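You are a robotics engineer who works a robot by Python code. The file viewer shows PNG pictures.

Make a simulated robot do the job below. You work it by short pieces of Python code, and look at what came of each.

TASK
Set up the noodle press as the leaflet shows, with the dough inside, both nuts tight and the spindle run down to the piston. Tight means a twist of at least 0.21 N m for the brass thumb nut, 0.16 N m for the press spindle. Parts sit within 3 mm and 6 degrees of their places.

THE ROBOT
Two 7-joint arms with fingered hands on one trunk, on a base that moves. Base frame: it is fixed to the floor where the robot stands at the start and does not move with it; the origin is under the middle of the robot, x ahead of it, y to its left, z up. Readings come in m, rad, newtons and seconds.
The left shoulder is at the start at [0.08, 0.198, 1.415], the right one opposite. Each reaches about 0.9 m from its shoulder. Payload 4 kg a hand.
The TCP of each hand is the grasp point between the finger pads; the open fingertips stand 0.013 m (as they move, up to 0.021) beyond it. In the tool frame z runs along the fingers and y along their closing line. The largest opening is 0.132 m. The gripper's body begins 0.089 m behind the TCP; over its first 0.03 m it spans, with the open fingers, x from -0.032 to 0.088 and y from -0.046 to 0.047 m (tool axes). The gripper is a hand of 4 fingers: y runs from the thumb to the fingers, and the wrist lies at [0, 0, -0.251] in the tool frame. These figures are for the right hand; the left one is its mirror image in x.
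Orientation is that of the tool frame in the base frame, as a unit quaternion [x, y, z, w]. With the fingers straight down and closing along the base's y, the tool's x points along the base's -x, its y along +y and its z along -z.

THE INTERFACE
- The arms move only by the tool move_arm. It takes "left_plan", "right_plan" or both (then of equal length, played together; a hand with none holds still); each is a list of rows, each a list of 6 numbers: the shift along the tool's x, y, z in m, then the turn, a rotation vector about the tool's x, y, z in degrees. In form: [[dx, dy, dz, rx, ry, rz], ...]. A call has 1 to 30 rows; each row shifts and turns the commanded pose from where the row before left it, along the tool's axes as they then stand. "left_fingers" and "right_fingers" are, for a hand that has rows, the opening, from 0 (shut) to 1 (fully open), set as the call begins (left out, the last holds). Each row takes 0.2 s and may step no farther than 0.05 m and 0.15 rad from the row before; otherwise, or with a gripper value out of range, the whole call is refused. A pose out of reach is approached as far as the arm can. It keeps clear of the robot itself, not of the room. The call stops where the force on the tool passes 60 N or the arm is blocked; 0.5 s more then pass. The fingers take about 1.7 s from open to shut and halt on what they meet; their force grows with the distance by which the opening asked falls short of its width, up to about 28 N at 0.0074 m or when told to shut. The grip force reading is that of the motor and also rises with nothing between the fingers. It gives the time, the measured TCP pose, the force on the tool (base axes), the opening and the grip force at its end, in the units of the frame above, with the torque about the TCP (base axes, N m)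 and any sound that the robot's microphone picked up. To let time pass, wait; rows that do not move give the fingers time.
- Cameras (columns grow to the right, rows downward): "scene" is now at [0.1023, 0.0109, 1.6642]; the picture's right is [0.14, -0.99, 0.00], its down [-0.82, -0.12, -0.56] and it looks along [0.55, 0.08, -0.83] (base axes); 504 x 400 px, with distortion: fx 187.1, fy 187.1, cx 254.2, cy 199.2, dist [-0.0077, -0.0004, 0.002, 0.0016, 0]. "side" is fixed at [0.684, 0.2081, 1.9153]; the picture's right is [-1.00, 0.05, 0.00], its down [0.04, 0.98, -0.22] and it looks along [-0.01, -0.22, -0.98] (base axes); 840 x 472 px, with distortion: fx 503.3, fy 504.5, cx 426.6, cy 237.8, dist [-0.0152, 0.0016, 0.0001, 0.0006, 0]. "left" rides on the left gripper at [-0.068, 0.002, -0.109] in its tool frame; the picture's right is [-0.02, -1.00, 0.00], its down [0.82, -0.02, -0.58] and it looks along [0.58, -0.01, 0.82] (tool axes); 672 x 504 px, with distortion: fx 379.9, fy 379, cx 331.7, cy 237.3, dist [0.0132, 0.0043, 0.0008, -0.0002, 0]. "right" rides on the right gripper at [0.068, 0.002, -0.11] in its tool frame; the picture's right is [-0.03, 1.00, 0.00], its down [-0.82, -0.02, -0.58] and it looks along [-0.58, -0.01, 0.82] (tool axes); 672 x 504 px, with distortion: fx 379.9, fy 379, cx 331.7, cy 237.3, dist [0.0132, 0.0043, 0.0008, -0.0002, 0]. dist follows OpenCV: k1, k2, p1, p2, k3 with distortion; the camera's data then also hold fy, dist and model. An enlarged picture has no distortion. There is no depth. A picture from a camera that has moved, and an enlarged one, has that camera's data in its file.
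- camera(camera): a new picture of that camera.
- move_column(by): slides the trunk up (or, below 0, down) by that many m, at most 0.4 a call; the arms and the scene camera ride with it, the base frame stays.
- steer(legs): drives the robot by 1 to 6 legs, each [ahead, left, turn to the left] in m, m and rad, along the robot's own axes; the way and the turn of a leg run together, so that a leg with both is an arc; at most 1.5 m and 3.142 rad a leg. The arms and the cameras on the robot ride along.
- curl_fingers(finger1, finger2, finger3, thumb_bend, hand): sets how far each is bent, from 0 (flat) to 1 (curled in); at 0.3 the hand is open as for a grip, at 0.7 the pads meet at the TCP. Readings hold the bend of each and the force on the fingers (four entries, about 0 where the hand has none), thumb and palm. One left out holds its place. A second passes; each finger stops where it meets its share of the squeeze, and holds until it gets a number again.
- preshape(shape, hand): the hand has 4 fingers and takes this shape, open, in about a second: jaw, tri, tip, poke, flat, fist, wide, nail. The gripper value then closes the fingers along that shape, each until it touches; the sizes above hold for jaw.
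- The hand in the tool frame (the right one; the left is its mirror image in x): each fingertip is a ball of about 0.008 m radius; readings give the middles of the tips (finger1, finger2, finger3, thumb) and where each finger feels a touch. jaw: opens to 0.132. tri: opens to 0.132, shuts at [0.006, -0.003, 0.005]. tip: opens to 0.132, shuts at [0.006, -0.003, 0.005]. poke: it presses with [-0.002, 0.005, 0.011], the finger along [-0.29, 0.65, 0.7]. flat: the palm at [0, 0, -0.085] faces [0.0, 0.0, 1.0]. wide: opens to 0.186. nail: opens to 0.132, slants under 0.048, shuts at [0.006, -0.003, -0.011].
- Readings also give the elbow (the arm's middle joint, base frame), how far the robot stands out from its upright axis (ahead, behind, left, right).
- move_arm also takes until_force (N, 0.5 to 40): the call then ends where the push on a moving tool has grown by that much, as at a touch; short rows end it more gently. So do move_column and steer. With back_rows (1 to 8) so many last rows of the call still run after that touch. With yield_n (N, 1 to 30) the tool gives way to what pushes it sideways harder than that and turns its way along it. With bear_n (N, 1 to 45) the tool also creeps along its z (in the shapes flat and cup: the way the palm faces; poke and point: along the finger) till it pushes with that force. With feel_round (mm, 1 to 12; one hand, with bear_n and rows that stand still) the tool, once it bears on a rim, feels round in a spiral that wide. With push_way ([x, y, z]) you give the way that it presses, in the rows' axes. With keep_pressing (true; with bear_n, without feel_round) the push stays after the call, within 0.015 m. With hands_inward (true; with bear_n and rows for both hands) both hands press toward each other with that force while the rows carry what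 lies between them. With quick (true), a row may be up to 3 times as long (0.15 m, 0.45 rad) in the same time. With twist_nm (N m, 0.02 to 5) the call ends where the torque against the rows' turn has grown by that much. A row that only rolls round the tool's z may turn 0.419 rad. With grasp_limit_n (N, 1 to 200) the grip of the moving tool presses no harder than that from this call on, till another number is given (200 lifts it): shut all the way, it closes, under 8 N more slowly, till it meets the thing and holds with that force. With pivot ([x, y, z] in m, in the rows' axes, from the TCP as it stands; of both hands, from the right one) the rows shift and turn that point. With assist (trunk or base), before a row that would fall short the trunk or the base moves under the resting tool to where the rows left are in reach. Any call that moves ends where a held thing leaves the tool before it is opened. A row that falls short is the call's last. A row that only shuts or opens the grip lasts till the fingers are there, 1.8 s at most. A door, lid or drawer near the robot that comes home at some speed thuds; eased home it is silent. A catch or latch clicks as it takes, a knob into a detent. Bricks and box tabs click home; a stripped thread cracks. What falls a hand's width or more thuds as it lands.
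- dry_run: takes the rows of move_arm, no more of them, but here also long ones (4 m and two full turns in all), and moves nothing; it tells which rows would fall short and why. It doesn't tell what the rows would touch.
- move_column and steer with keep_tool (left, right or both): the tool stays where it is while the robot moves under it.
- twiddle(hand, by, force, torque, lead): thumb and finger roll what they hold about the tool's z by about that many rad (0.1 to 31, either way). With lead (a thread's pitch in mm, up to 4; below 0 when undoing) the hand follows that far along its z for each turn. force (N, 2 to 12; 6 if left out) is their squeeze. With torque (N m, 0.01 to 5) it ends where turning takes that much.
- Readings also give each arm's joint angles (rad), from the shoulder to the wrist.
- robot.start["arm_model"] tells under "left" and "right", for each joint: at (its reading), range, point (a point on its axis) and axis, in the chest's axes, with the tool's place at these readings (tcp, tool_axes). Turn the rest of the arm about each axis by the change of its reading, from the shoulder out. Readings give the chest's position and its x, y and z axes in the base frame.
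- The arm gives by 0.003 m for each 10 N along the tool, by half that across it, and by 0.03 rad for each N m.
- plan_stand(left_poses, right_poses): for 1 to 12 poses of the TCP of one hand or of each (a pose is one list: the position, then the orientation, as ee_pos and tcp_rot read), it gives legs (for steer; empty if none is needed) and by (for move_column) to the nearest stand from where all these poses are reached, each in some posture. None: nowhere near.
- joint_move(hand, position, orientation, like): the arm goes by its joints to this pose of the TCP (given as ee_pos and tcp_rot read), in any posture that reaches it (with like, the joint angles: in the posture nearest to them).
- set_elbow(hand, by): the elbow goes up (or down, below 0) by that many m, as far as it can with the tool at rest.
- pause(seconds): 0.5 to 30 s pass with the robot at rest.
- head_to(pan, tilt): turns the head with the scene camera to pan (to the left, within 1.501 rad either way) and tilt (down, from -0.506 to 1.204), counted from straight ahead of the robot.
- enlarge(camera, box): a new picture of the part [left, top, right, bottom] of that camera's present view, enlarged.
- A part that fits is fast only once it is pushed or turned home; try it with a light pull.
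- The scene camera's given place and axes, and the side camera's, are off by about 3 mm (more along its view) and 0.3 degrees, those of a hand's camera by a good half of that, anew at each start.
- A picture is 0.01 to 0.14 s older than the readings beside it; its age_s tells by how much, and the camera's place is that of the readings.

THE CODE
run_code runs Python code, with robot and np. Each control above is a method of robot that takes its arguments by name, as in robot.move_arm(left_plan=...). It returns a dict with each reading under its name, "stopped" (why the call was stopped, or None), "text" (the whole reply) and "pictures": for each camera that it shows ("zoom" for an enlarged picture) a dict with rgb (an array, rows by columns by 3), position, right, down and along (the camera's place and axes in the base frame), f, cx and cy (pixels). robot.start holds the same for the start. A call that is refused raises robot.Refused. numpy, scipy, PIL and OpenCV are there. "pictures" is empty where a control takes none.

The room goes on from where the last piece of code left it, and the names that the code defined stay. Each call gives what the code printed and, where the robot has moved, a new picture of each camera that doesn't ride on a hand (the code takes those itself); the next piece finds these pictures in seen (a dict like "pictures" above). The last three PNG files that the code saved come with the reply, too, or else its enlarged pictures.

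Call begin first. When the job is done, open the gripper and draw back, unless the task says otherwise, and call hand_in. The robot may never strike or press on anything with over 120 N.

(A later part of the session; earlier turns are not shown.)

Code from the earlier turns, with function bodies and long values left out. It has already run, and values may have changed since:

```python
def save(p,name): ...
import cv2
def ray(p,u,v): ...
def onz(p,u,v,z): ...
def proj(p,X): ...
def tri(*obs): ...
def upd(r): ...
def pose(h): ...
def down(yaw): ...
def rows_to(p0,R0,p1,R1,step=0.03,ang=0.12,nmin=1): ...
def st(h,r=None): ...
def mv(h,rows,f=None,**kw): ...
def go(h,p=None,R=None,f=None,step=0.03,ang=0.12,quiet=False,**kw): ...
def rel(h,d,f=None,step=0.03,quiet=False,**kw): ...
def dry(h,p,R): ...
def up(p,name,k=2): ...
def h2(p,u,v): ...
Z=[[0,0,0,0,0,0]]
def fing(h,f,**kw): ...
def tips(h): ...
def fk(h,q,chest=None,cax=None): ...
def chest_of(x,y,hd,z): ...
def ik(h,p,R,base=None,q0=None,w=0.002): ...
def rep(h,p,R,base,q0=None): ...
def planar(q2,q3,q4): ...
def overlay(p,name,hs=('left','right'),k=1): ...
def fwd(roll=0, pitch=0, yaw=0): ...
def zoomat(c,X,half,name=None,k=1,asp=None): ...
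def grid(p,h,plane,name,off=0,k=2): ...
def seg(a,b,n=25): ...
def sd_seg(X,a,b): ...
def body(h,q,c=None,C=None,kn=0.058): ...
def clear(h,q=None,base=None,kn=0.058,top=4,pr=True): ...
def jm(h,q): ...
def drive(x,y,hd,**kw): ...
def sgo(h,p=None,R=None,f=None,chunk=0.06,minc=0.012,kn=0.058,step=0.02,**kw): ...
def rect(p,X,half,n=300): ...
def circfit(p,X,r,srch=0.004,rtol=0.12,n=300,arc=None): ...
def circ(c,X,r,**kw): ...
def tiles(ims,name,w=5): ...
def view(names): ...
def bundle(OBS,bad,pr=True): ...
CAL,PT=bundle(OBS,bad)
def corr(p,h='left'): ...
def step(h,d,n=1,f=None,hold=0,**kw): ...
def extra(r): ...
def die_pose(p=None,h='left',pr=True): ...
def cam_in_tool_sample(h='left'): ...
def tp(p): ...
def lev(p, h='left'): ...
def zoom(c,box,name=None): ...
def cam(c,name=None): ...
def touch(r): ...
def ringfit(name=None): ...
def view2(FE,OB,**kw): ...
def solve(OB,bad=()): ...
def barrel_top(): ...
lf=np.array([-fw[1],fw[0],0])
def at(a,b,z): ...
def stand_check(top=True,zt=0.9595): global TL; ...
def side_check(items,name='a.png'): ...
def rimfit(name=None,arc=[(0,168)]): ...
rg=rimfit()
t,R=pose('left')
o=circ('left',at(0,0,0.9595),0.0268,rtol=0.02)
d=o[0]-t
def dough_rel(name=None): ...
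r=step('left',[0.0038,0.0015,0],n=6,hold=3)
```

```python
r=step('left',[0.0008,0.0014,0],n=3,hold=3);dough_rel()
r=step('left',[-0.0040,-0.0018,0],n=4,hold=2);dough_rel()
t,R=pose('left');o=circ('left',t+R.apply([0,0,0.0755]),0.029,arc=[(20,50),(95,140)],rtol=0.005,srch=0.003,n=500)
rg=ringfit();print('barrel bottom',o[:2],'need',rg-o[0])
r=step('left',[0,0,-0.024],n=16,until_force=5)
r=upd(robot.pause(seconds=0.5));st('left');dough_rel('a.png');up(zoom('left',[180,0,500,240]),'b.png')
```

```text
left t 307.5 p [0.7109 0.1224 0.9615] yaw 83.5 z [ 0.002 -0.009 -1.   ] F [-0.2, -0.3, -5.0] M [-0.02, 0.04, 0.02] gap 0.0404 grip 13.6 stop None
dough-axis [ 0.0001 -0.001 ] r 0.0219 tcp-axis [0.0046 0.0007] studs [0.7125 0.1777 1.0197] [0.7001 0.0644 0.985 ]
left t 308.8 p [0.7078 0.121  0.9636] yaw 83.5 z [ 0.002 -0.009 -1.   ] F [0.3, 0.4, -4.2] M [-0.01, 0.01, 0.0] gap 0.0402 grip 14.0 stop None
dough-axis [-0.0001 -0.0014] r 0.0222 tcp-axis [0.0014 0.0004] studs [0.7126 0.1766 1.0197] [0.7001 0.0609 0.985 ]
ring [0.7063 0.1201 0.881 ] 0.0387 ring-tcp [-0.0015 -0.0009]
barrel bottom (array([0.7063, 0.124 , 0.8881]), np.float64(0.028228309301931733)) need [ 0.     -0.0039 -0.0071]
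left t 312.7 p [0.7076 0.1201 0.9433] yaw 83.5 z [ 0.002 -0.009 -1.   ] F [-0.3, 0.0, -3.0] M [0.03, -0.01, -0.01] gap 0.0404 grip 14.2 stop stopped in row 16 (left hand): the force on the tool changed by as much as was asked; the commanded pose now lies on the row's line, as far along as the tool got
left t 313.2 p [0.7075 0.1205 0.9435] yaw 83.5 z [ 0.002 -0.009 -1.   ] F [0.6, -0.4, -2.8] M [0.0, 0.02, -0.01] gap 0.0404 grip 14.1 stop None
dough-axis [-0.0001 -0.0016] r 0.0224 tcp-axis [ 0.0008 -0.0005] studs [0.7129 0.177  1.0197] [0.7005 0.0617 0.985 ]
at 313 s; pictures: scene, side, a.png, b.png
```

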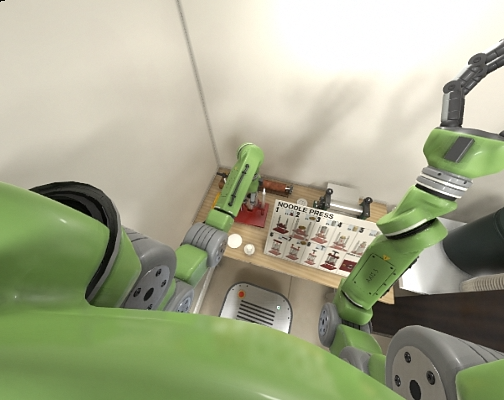

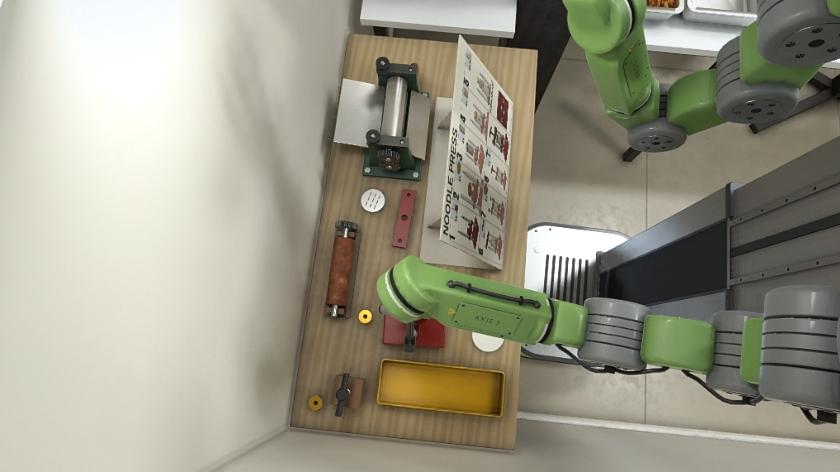

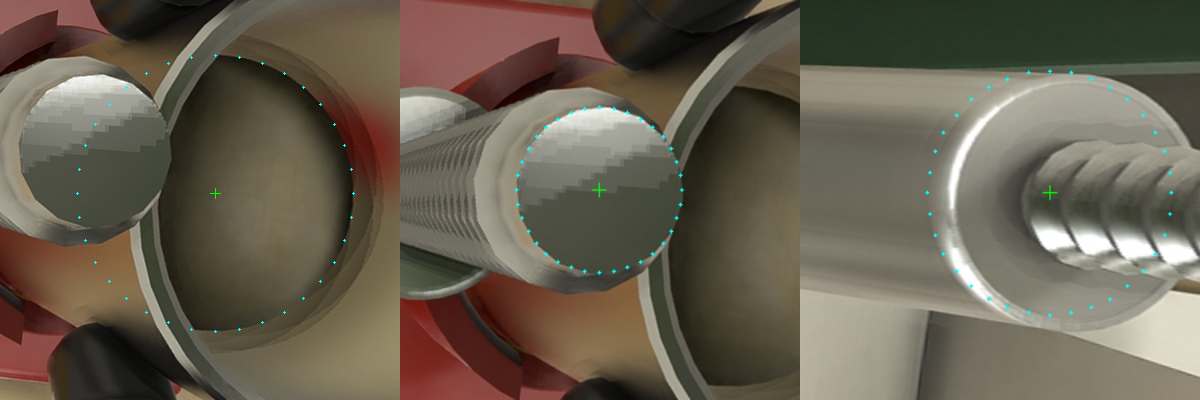

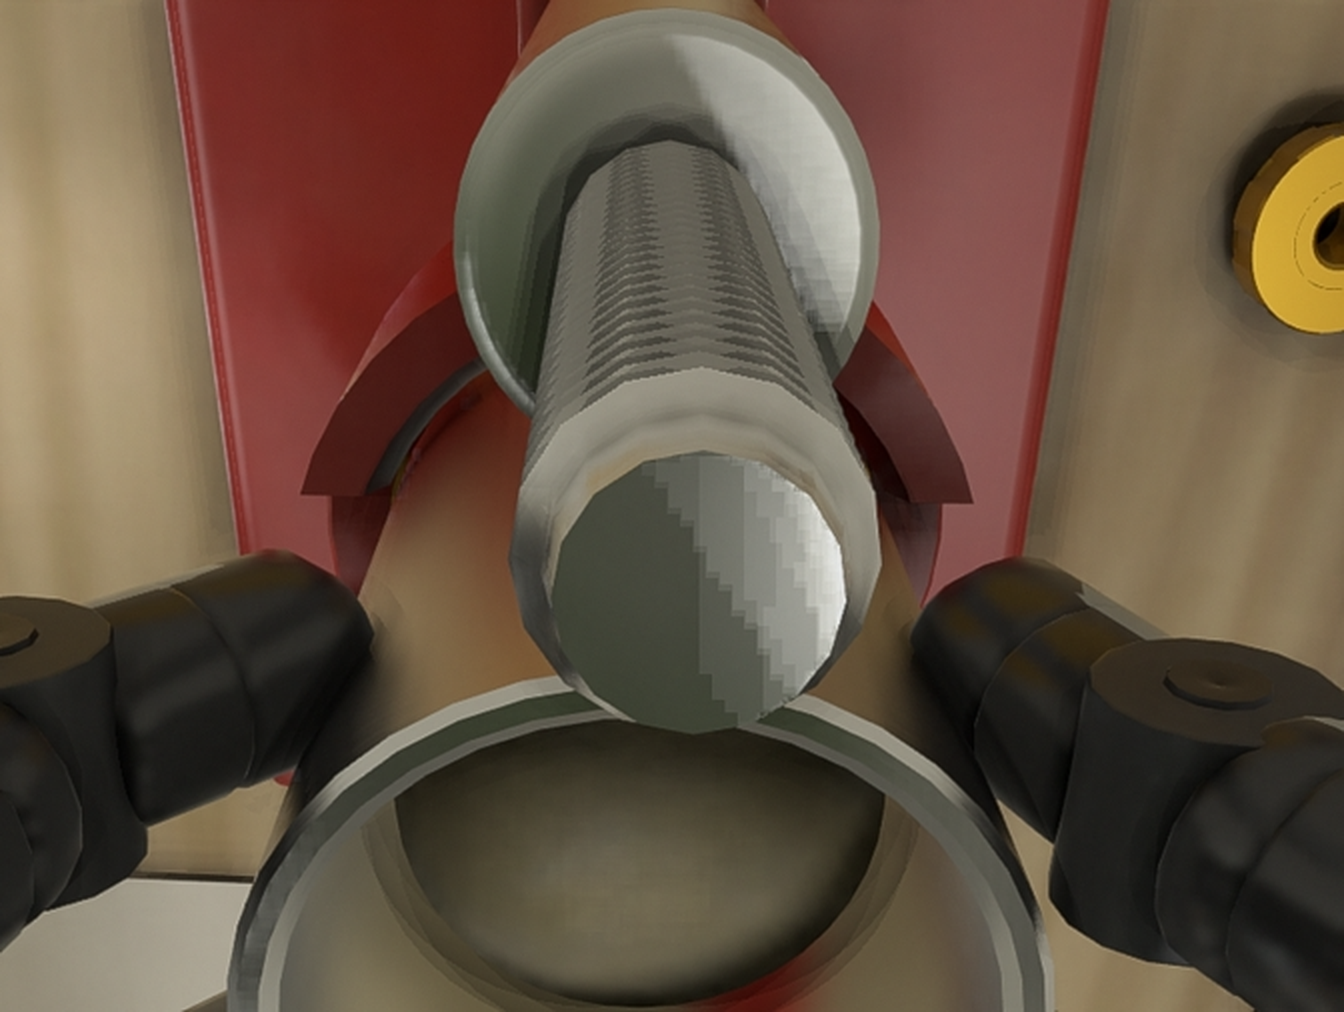

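```python
r=step('left',[-0.0003,0,-0.0015],hold=3)
r=mv('left',Z*2,0.56);st('left')
r=step('left',[0,0,0.05],n=8)
sgo('left',at(0,0,1.04),down(83.7),kn=0.065)
sgo('left',[0.56,0.135,1.02],down(83.7),kn=0.065)
PS=np.array([0.5125,0.106,0.8103])
def tcp_for(X,off,R): return np.array(X)-R.apply(off)
sgo('left',tcp_for([PS[0],PS[1],0.86],[0.018,0,0],down(83.7)),down(83.7),kn=0.065,f=0.4)
s=side_check([('L',[0.711,0.1765,0.985],0.008,{}),('R',[0.699,0.065,0.985],0.008,{}),('b',[0.705,0.1205,0.9595],0.0285,dict(rtol=0.03)),('d',[0.705,0.1205,0.924],0.0217,dict(rtol=0.02))])
m=(s['L']+s['R'])/2;print('barrel',s['b']-m,'dough',s['d']-m)
cam('left','b.png')
```

```text
left t 314.0 p [0.7063 0.1215 0.9418] yaw 83.5 z [ 0.002 -0.009 -1.   ] F [-0.2, 0.8, 0.1] M [0.03, 0.06, 0.0] gap 0.0412 grip 14.0 stop None
left t 316.4 p [0.7074 0.1199 0.9419] yaw 83.5 z [ 0.002 -0.009 -1.   ] F [-0.2, 0.3, -0.8] M [0.03, -0.03, 0.02] gap 0.073 grip 0.2 stop None
left t 318.6 p [0.7051 0.1197 0.9893] yaw 83.5 z [ 0.002 -0.009 -1.   ] F [-0.1, -0.6, -0.5] M [-0.03, -0.01, 0.0] gap 0.073 grip 0.1 stop None
left t 319.9 p [0.7087 0.1216 1.0417] yaw 83.8 z [ 0.     0.003 -1.   ] F [0.6, 0.4, -0.4] M [-0.01, 0.0, 0.02] gap 0.0731 grip 0.2 stop None
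  q [-0.08 -0.21  1.34  0.83  1.02 -2.54 -1.98] pitch -22 chest z 1.4175 [(0.067, 'g+1+1', 'studL'), (0.067, 'g-1+1', 'studR'), (0.07, 'g+1-1', 'studL'), (0.07, 'g-1-1', 'studR')]
left t 323.0 p [0.5614 0.1341 1.0182] yaw 83.5 z [-0.003  0.003 -1.   ] F [-0.1, -0.5, 0.1] M [-0.03, 0.03, -0.03] gap 0.0731 grip 0.0 stop None
  q [-0.17 -0.94  1.51  1.36  1.   -2.51 -1.92] pitch -21 chest z 1.4173 [(0.087, 'g-1-1', 'studR'), (0.089, 'g+1-1', 'studL'), (0.092, 'g-1-1', 'leaflet'), (0.093, 'f-1-1', 'studR')]
left t 326.2 p [0.5122 0.1238 0.8604] yaw 84.0 z [ 0.003 -0.006 -1.   ] F [0.8, -0.9, 0.1] M [-0.01, 0.03, 0.0] gap 0.0528 grip 0.1 stop None
  q [-0.27 -0.83  0.97  1.45  0.63 -1.94 -2.17] pitch -1 chest z 1.4149 [(0.063, 'g-1-1', 'leaflet'), (0.065, 'f-1-1', 'leaflet'), (0.095, 'palm', 'leaflet'), (0.098, 'g+1-1', 'leaflet')]
L [0.7106 0.1771 0.985 ] 0.008
R [0.6983 0.0653 0.985 ] 0.0077
b [0.704  0.1204 0.9595] 0.0284
d [0.7048 0.1209 0.924 ] 0.0218
barrel [-0.0005 -0.0008 -0.0255] dough [ 0.0004 -0.0003 -0.061 ]
at 326 s; pictures: scene, side, a.png, b.png
```

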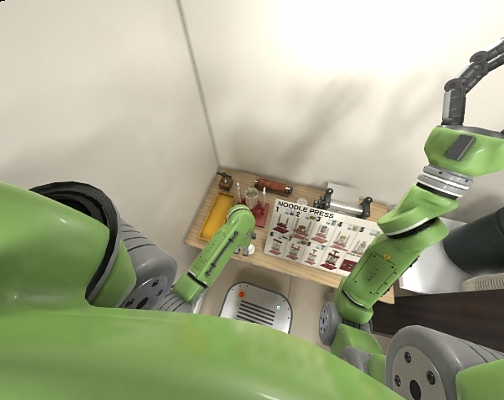

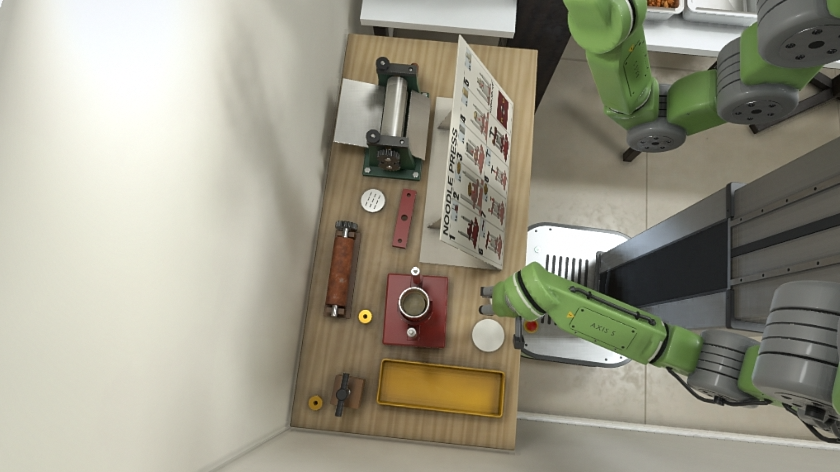

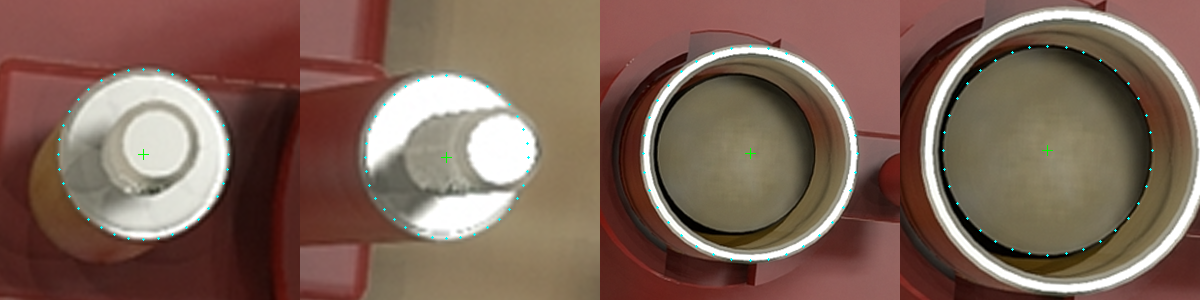

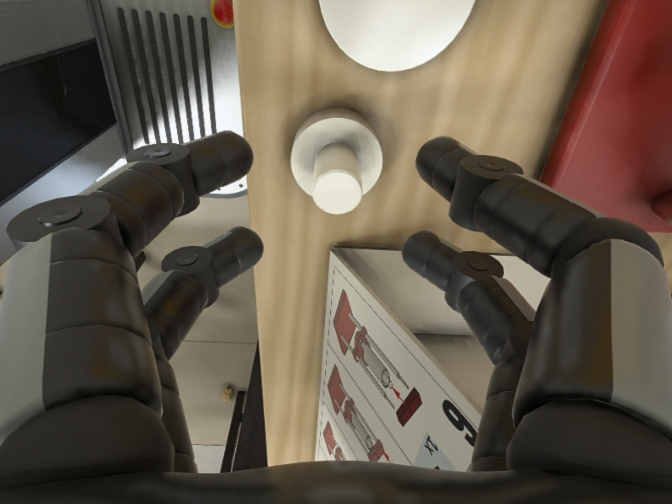

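```python
r=upd(robot.curl_fingers(hand='left',finger1=0.42,thumb_bend=0.42,finger2=0.58,finger3=0.58));tips('left')
def intool(X):
    t,R=pose('left');return R.inv().apply(np.array(X)-t)
def scaled(o,r):
    c=o[3]['position'];return c+(o[0]-c)*r/o[1]
def piston(Xs,name=None):
    a=circ('left',Xs,0.0111,rtol=0.04);b=circ('left',np.array(Xs)-[0,0,0.034],0.0251,rtol=0.02)
    print('stem',a[0],round(a[1],4),intool(a[0]),'scaled',intool(scaled(a,0.0111)));print('disc',b[0],round(b[1],4),intool(b[0]),'scaled',intool(scaled(b,0.0251)))
    if name: tiles([a[2],b[2]],name)
    return a,b
a,b=piston(PS)
t,R=pose('left');g=tcp_for((a[0]+b[0])/2,[0.018,0,0],R)
r=step('left',[g[0]-t[0],g[1]-t[1],0.8085-t[2]],n=12,until_force=3)
a,b=piston(PS,'a.png');tips('left');up(zoom('left',[180,100,500,340]),'b.png')
```

```text
fingers gap 0.0928 bend [0.43, 0.57, 0.57, 0.44] tips [[-0.0184, 0.053, 0.0051], [0.0179, 0.03, 0.0048], [0.0179, -0.0284, 0.0051], [-0.0185, -0.0536, 0.0046]] ff [0.1, 0.0, 0.0, 0.1, 0.0, 0.1]
stem [0.5134 0.105  0.8103] 0.0114 [ 0.0185 -0.0026  0.0499] scaled [ 0.0162 -0.0025  0.0458]
disc [0.5135 0.1055 0.7763] 0.0252 [ 0.0178 -0.0026  0.0839] scaled [ 0.0173 -0.0025  0.0829]
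left t 330.1 p [0.5149 0.1235 0.8092] yaw 84.0 z [ 0.003 -0.006 -1.   ] F [-1.0, 0.0, 0.8] M [0.0, 0.01, -0.01] gap 0.0933 grip 0.2 stop None
stem [0.5122 0.1043 0.8103] 0.0114 [ 0.0194  0.0007 -0.001 ] scaled [ 0.0168  0.0008 -0.0042]
disc [0.5123 0.1051 0.7763] 0.0255 [0.0184 0.0008 0.033 ] scaled [0.017  0.0008 0.0306]
fingers gap 0.0933 bend [0.42, 0.57, 0.57, 0.44] tips [[-0.0178, 0.0533, 0.0053], [0.0179, 0.03, 0.0048], [0.0179, -0.0284, 0.0051], [-0.0185, -0.0536, 0.0046]] ff [0.0, 0.1, 0.0, 0.0, 0.0, 0.0]
at 330 s; pictures: scene, side, a.png, b.png
```

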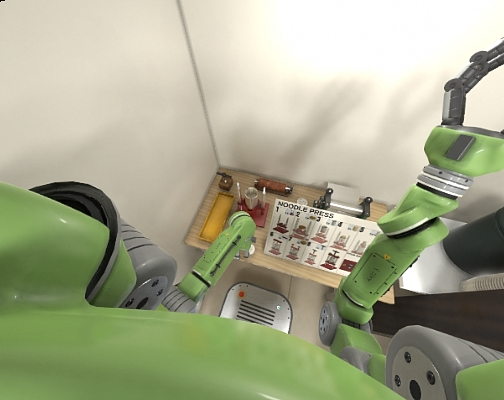

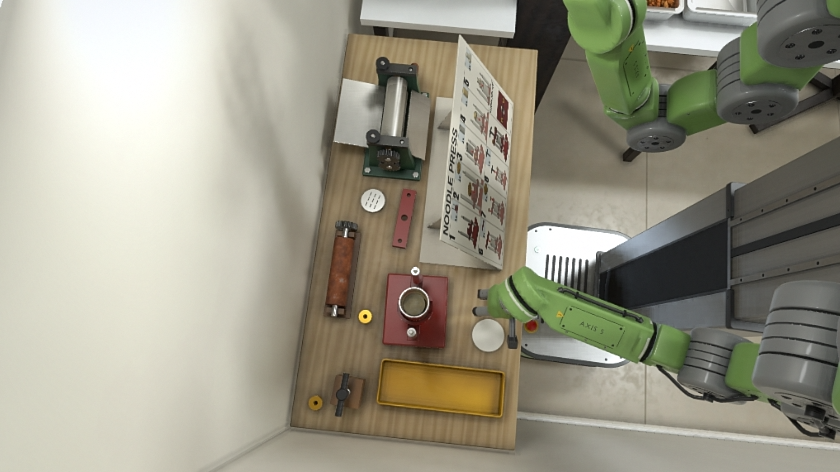

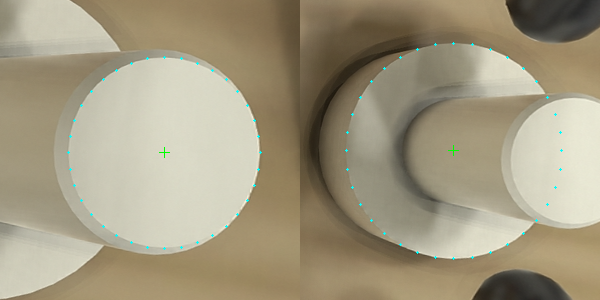

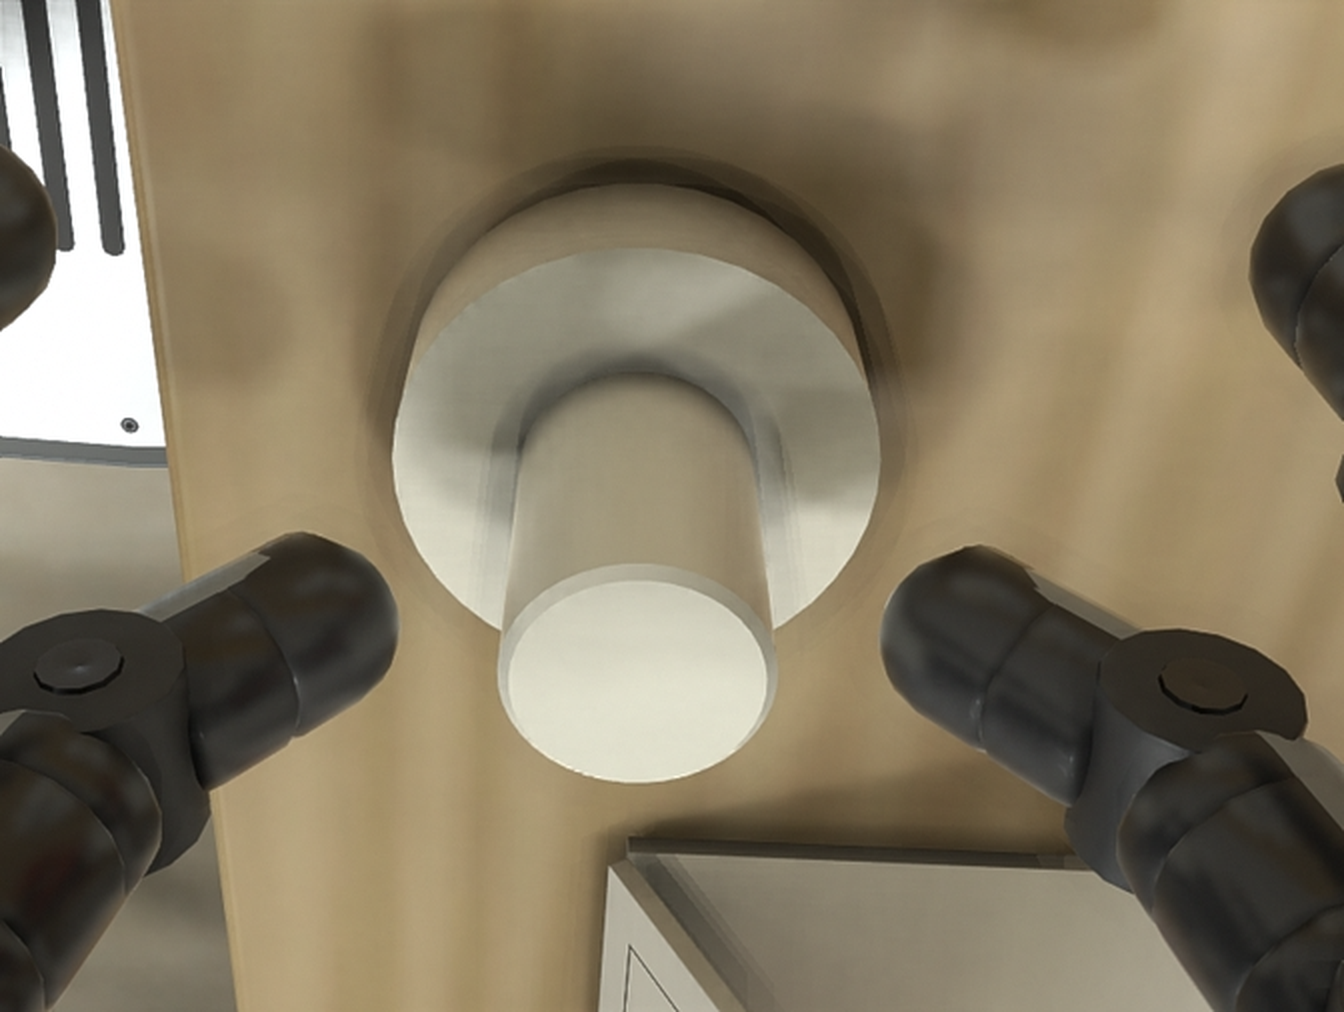

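```python
mv('left',Z,grasp_limit_n=20)
r=upd(robot.curl_fingers(hand='left',finger2=0.75,finger3=0.75));st('left');tips('left');touch(r)
r=upd(robot.pause(seconds=0.7));tips('left');touch(r)
r=step('left',[0,0,0.01],n=4,hold=4);tips('left');touch(r)
t,R=pose('left');a,b=piston(t+R.apply([0.018,0,-0.002]),'a.png');up(zoom('left',[180,100,500,340]),'b.png')
```

```text
left t 331.4 p [0.5146 0.1235 0.8092] yaw 84.0 z [ 0.003 -0.006 -1.   ] F [-0.2, -0.7, -0.9] M [0.02, -0.01, -0.01] gap 0.0933 grip 5.4 stop None
fingers gap 0.0933 bend [0.42, 0.65, 0.64, 0.44] tips [[-0.0178, 0.0533, 0.0053], [0.0173, 0.0174, 0.0039], [0.0173, -0.018, 0.0037], [-0.0185, -0.0536, 0.0046]] ff [0.0, 5.1, 5.1, 0.0, 0.0, 0.1]
['left_touch: [-, [0.0186, 0.0121, 0.0039], [0.018, -0.0119, 0.0035], -]']
fingers gap 0.0933 bend [0.42, 0.65, 0.64, 0.44] tips [[-0.0178, 0.0533, 0.0053], [0.0173, 0.0174, 0.0039], [0.0173, -0.018, 0.0037], [-0.0185, -0.0536, 0.0046]] ff [0.0, 5.3, 5.2, 0.1, 0.0, 0.0]
['left_touch: [-, [0.0179, 0.0115, 0.0036], [0.0183, -0.012, 0.0037], -]']
left t 333.8 p [0.5136 0.1228 0.8188] yaw 84.0 z [ 0.003 -0.006 -1.   ] F [0.1, -0.4, 0.1] M [0.02, -0.01, -0.01] gap 0.0933 grip 5.1 stop None
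fingers gap 0.0933 bend [0.42, 0.65, 0.64, 0.44] tips [[-0.0178, 0.0533, 0.0053], [0.0173, 0.0174, 0.0039], [0.0173, -0.018, 0.0037], [-0.0185, -0.0536, 0.0046]] ff [0.1, 5.1, 5.1, 0.0, 0.0, 0.0]
['left_touch: [-, [0.0178, 0.0116, 0.0037], [0.0179, -0.012, 0.0044], -]']
stem [0.5116 0.1046 0.8209] 0.0113 [ 0.0184  0.0001 -0.002 ] scaled [ 0.0166  0.0001 -0.0041]
disc [0.5118 0.1051 0.7869] 0.0253 [0.0176 0.0001 0.032 ] scaled [0.0169 0.0001 0.0309]
at 334 s; pictures: scene, side, a.png, b.png
```

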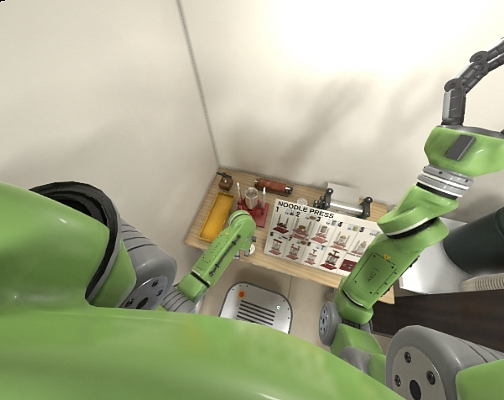

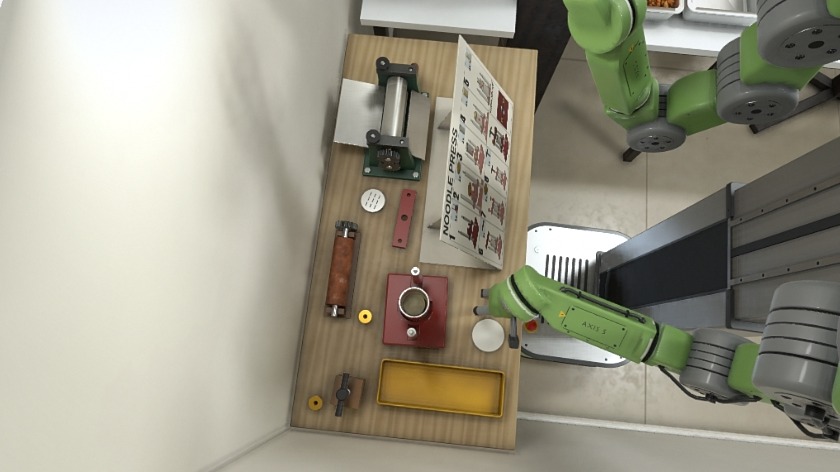

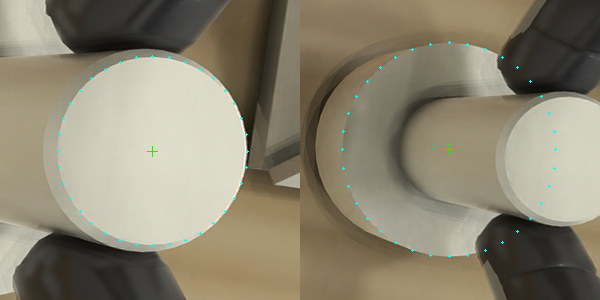

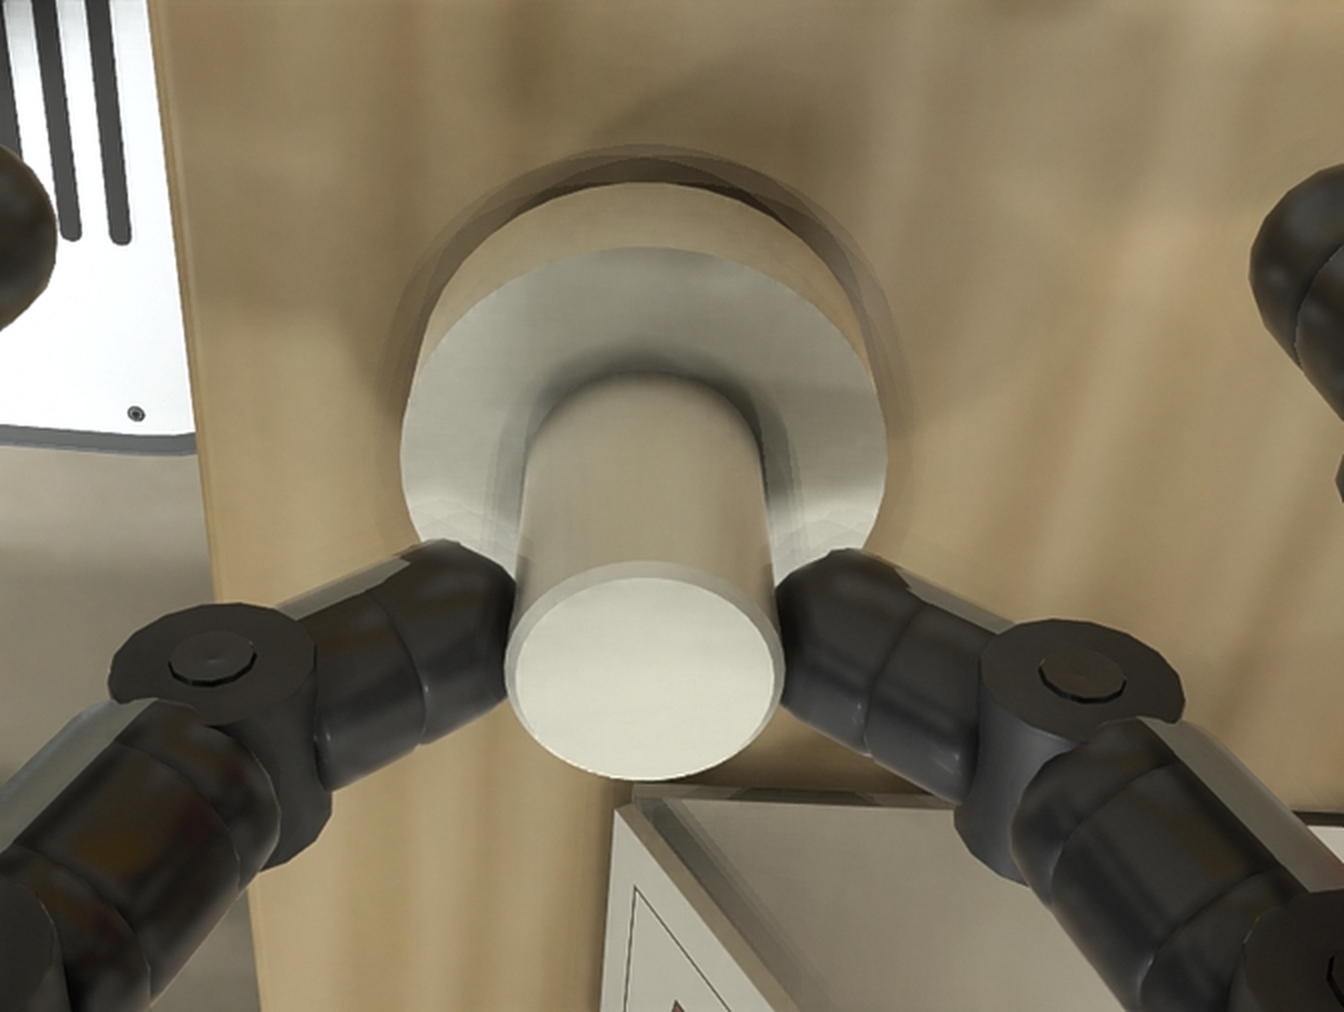

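```python
OFF=np.array([0.0177,0.0001,0]);Rp=down(83.7)
sgo('left',[0.56,0.14,0.97],Rp,kn=0.066,step=0.015)
sgo('left',tcp_for(at(-0.10,0,1.043),OFF,Rp),Rp,kn=0.066,step=0.015)
sgo('left',tcp_for([0.7058,0.1205,1.042],OFF,Rp),Rp,kn=0.066,step=0.012)
sgo('left',tcp_for([0.7058,0.1205,1.02],OFF,Rp),Rp,kn=0.066,step=0.008)
def pist_rim(name=None):
    t,R=pose('left');b=circ('left',t+R.apply([0.0177,0,0.032]),0.0253,rtol=0.005,arc=[(-20,188)],srch=0.003,n=500)
    o=circ('left',at(0,0,0.9595),0.0292,arc=[(0,168)],rtol=0.004,srch=0.003,n=500)
    print('disc',b[0],round(b[1],4),'rim',o[0],round(o[1],4),'need',(o[0]-b[0])[:2])
    if name: tiles([b[2],o[2]],name)
    return o[0]-b[0]
pist_rim('a.png');up(zoom('left',[180,40,500,280]),'b.png')
```

```text
left t 337.5 p [0.5597 0.1404 0.9715] yaw 83.4 z [ 0.009  0.005 -1.   ] F [0.0, 0.3, -0.9] M [0.05, -0.03, 0.03] gap 0.0934 grip 5.2 stop None
  q [-0.15 -0.86  1.3   1.42  0.87 -2.36 -2.05] pitch -17 chest z 1.4148 [(0.078, 'f+1-1', 'studL'), (0.079, 'f-1-1', 'studR'), (0.079, 'g+1-1', 'studL'), (0.08, 'g+1-1', 'postL')]
left t 339.6 p [0.6093 0.1516 1.043 ] yaw 83.5 z [-0.    -0.006 -1.   ] F [-0.6, 0.5, 0.2] M [0.02, -0.01, 0.01] gap 0.0934 grip 5.0 stop None
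  q [-0.06 -0.77  1.59  1.16  1.08 -2.61 -1.94] pitch -23 chest z 1.4148 [(0.052, 'g+1-1', 'studL'), (0.07, 'g-1-1', 'studL'), (0.072, 'g-1-1', 'studR'), (0.073, 'g+1-1', 'postL')]
left t 342.4 p [0.7081 0.1391 1.0411] yaw 84.0 z [ 0.006 -0.003 -1.   ] F [0.2, -0.4, 0.0] M [-0.01, -0.03, 0.01] gap 0.0934 grip 5.5 stop None
  q [-0.04 -0.26  1.39  0.82  1.02 -2.54 -2.02] pitch -22 chest z 1.4168 [(0.063, 'g+1-1', 'studL'), (0.065, 'g+1+1', 'studL'), (0.079, 'g-1-1', 'studL'), (0.08, 'g-1+1', 'studR')]
left t 343.3 p [0.7064 0.1383 1.0203] yaw 83.5 z [ 0.002  0.007 -1.   ] F [0.7, -0.2, -0.6] M [0.01, 0.01, -0.02] gap 0.0934 grip 4.9 stop None
  q [-0.04 -0.25  1.31  0.86  0.96 -2.48 -2.07] pitch -20 chest z 1.4168 [(0.05, 'g+1-1', 'studL'), (0.056, 'g+1+1', 'studL'), (0.064, 'g+1-1', 'postL'), (0.068, 'g-1-1', 'studR')]
disc [0.7044 0.1209 0.9882] 0.0253 rim [0.7064 0.1194 0.9595] 0.0293 need [ 0.002  -0.0015]
at 343 s; pictures: scene, side, a.png, b.png
```

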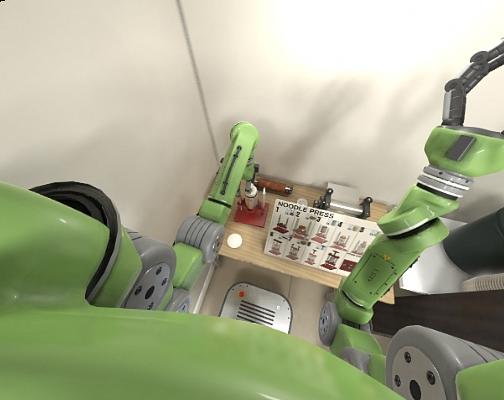

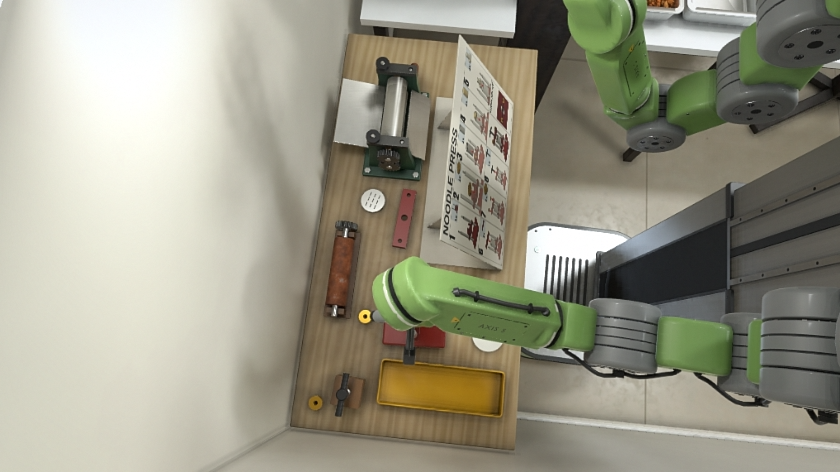

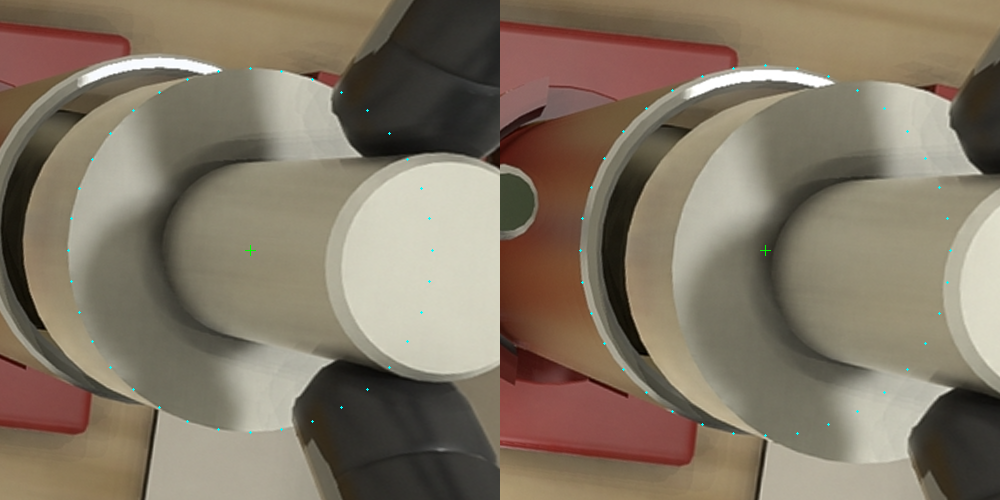

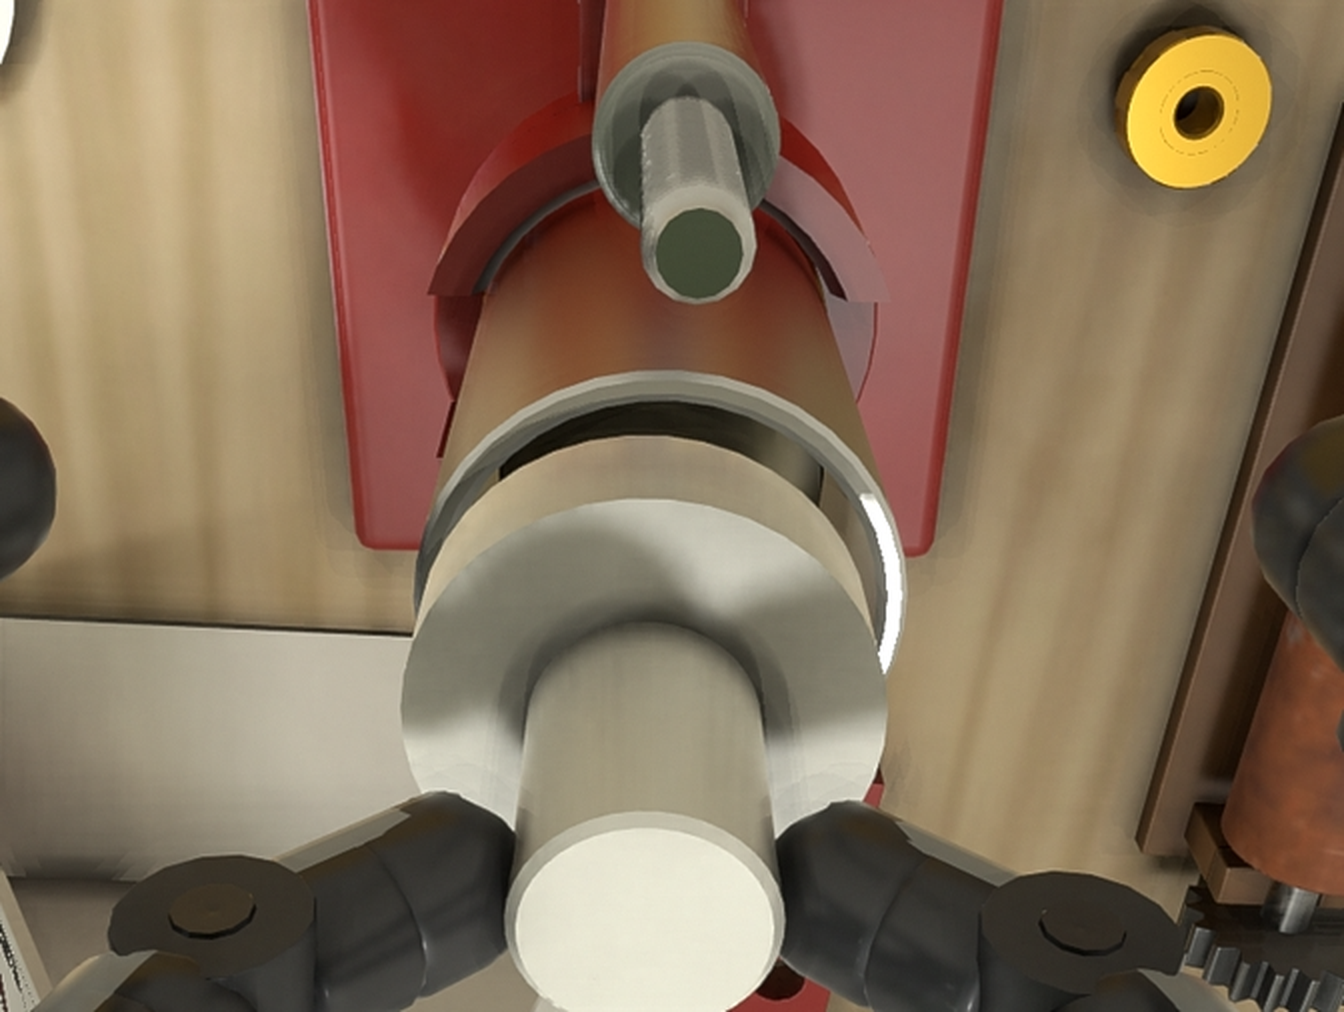

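```python
r=step('left',[0.002,-0.0011,-0.009],n=4,hold=2)
d=pist_rim('a.png');up(zoom('left',[220,80,460,260]),'b.png')
```

```text
left t 344.6 p [0.7078 0.1364 1.0111] yaw 83.5 z [ 0.002  0.01  -1.   ] F [0.2, 0.5, -0.3] M [-0.02, -0.04, -0.02] gap 0.0934 grip 5.2 stop None
disc [0.7058 0.1191 0.9789] 0.0253 rim [0.7062 0.1202 0.9595] 0.0292 need [0.0003 0.0012]
at 345 s; pictures: scene, side, a.png, b.png
```

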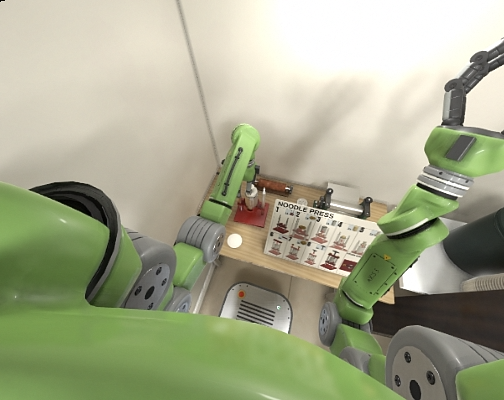

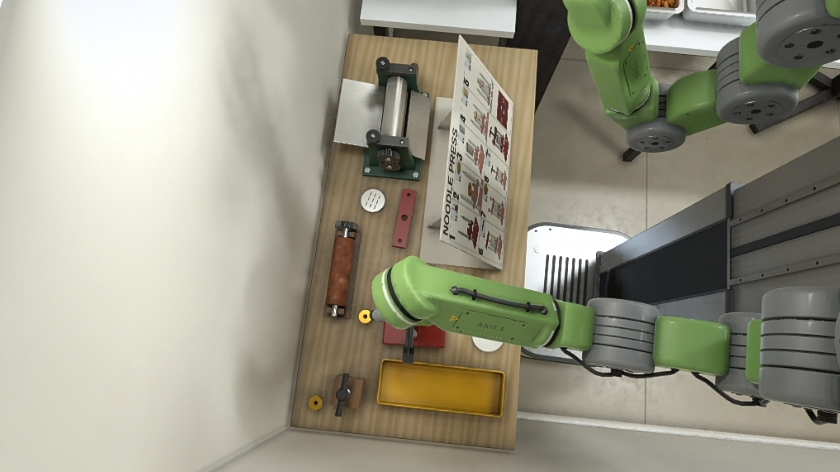

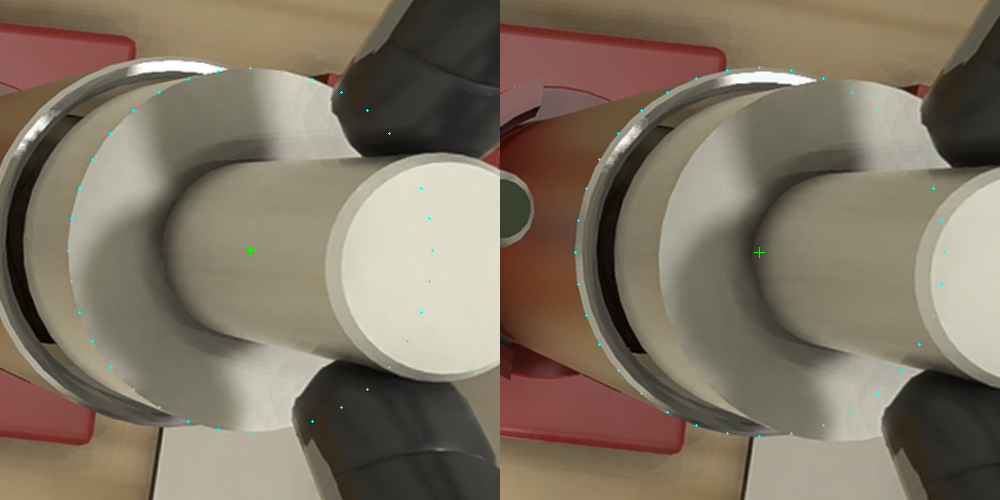

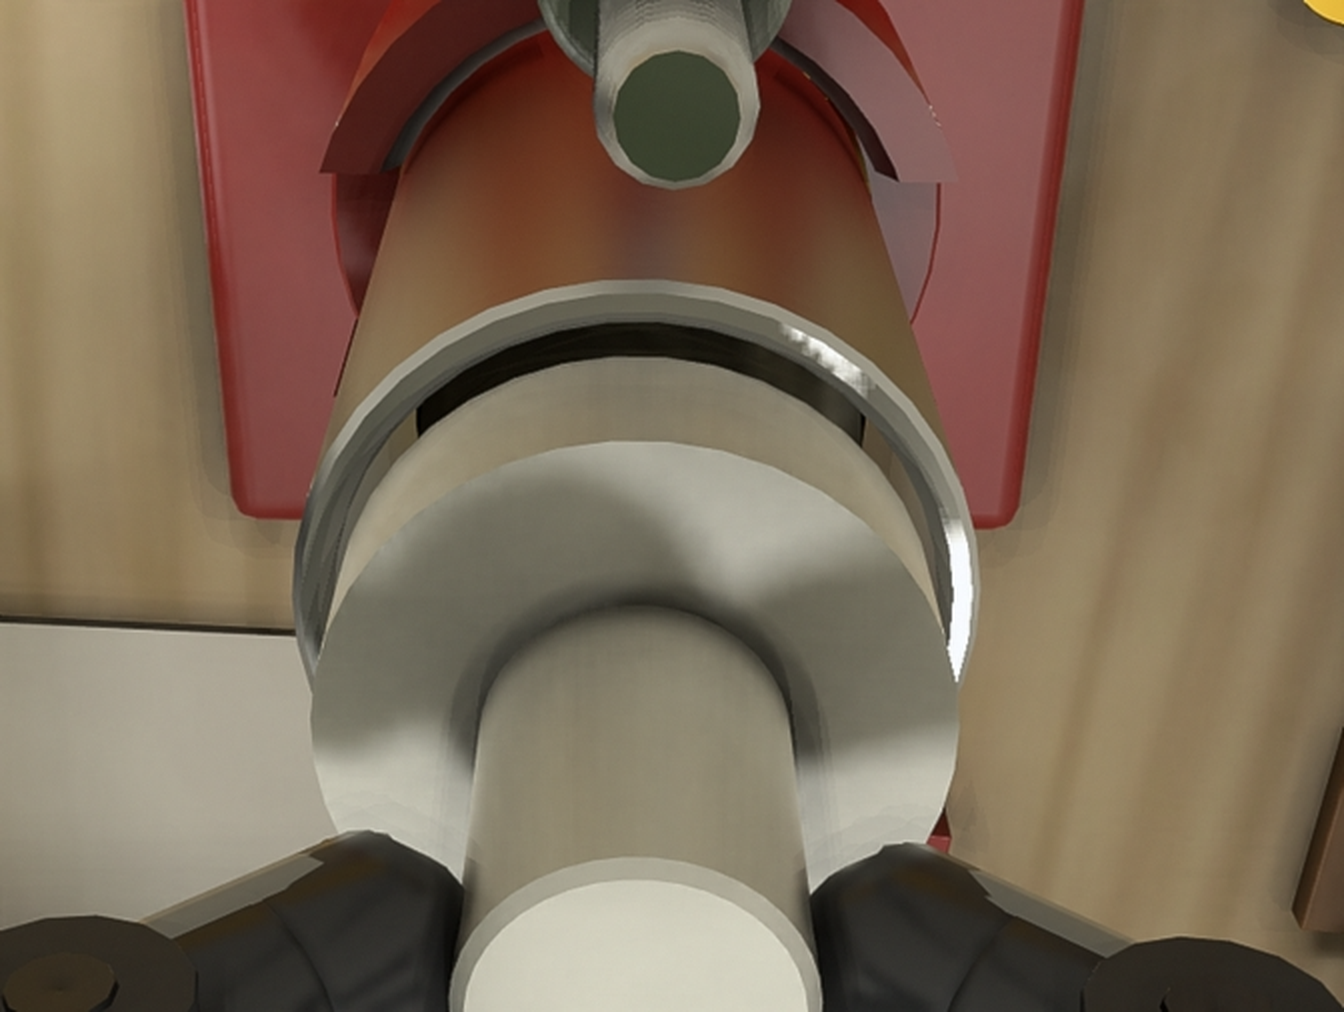

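```python
r=step('left',[0.0002,0.0009,0],hold=1)
r=step('left',[0,0,-0.014],n=12,until_force=2.5);touch(r);pist_rim()
if not r['stopped']:
    r=step('left',[0,0,-0.028],n=20,until_force=2.5);touch(r)
r=upd(robot.pause(seconds=0.5));st('left');tips('left');touch(r)
up(zoom('left',[180,80,500,320]),'b.png')
```

```text
left t 345.4 p [0.7078 0.139  1.0123] yaw 83.5 z [ 0.002  0.01  -1.   ] F [0.1, -0.2, -0.9] M [0.0, -0.01, -0.03] gap 0.0934 grip 5.3 stop None
left t 348.1 p [0.709  0.1386 0.9991] yaw 83.5 z [ 0.002  0.01  -1.   ] F [0.8, -0.2, -1.0] M [0.02, 0.03, -0.02] gap 0.0934 grip 5.3 stop None
['left_touch: [-, [0.0181, 0.0121, 0.0038], [0.0189, -0.0126, 0.0045], -]']
disc [0.7074 0.1235 0.9669] 0.0255 rim [0.7063 0.1189 0.9595] 0.029 need [-0.001  -0.0045]
left t 351.8 p [0.709  0.1395 0.9773] yaw 83.7 z [ 0.002  0.007 -1.   ] F [-0.2, -0.7, 0.3] M [-0.04, 0.0, 0.02] gap 0.0934 grip 5.1 stop stopped in row 16 (left hand): the force on the tool changed by as much as was asked; the commanded pose now lies on the row's line, as far along as the tool got
['left_touch: [-, [0.017, 0.0116, 0.0044], [0.0179, -0.0121, 0.0047], -]']
left t 352.3 p [0.7089 0.1395 0.9773] yaw 83.7 z [ 0.002  0.007 -1.   ] F [0.6, -1.0, 0.0] M [0.01, 0.0, -0.02] gap 0.0934 grip 5.6 stop None
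fingers gap 0.0934 bend [0.42, 0.65, 0.64, 0.44] tips [[-0.0178, 0.0533, 0.0053], [0.0173, 0.0174, 0.0039], [0.0173, -0.018, 0.0037], [-0.0185, -0.0536, 0.0046]] ff [0.0, 5.4, 5.5, 0.0, 0.0, 0.0]
['left_touch: [-, [0.0187, 0.012, 0.004], [0.0181, -0.0125, 0.0032], -]']
at 352 s; pictures: scene, side, b.png
```

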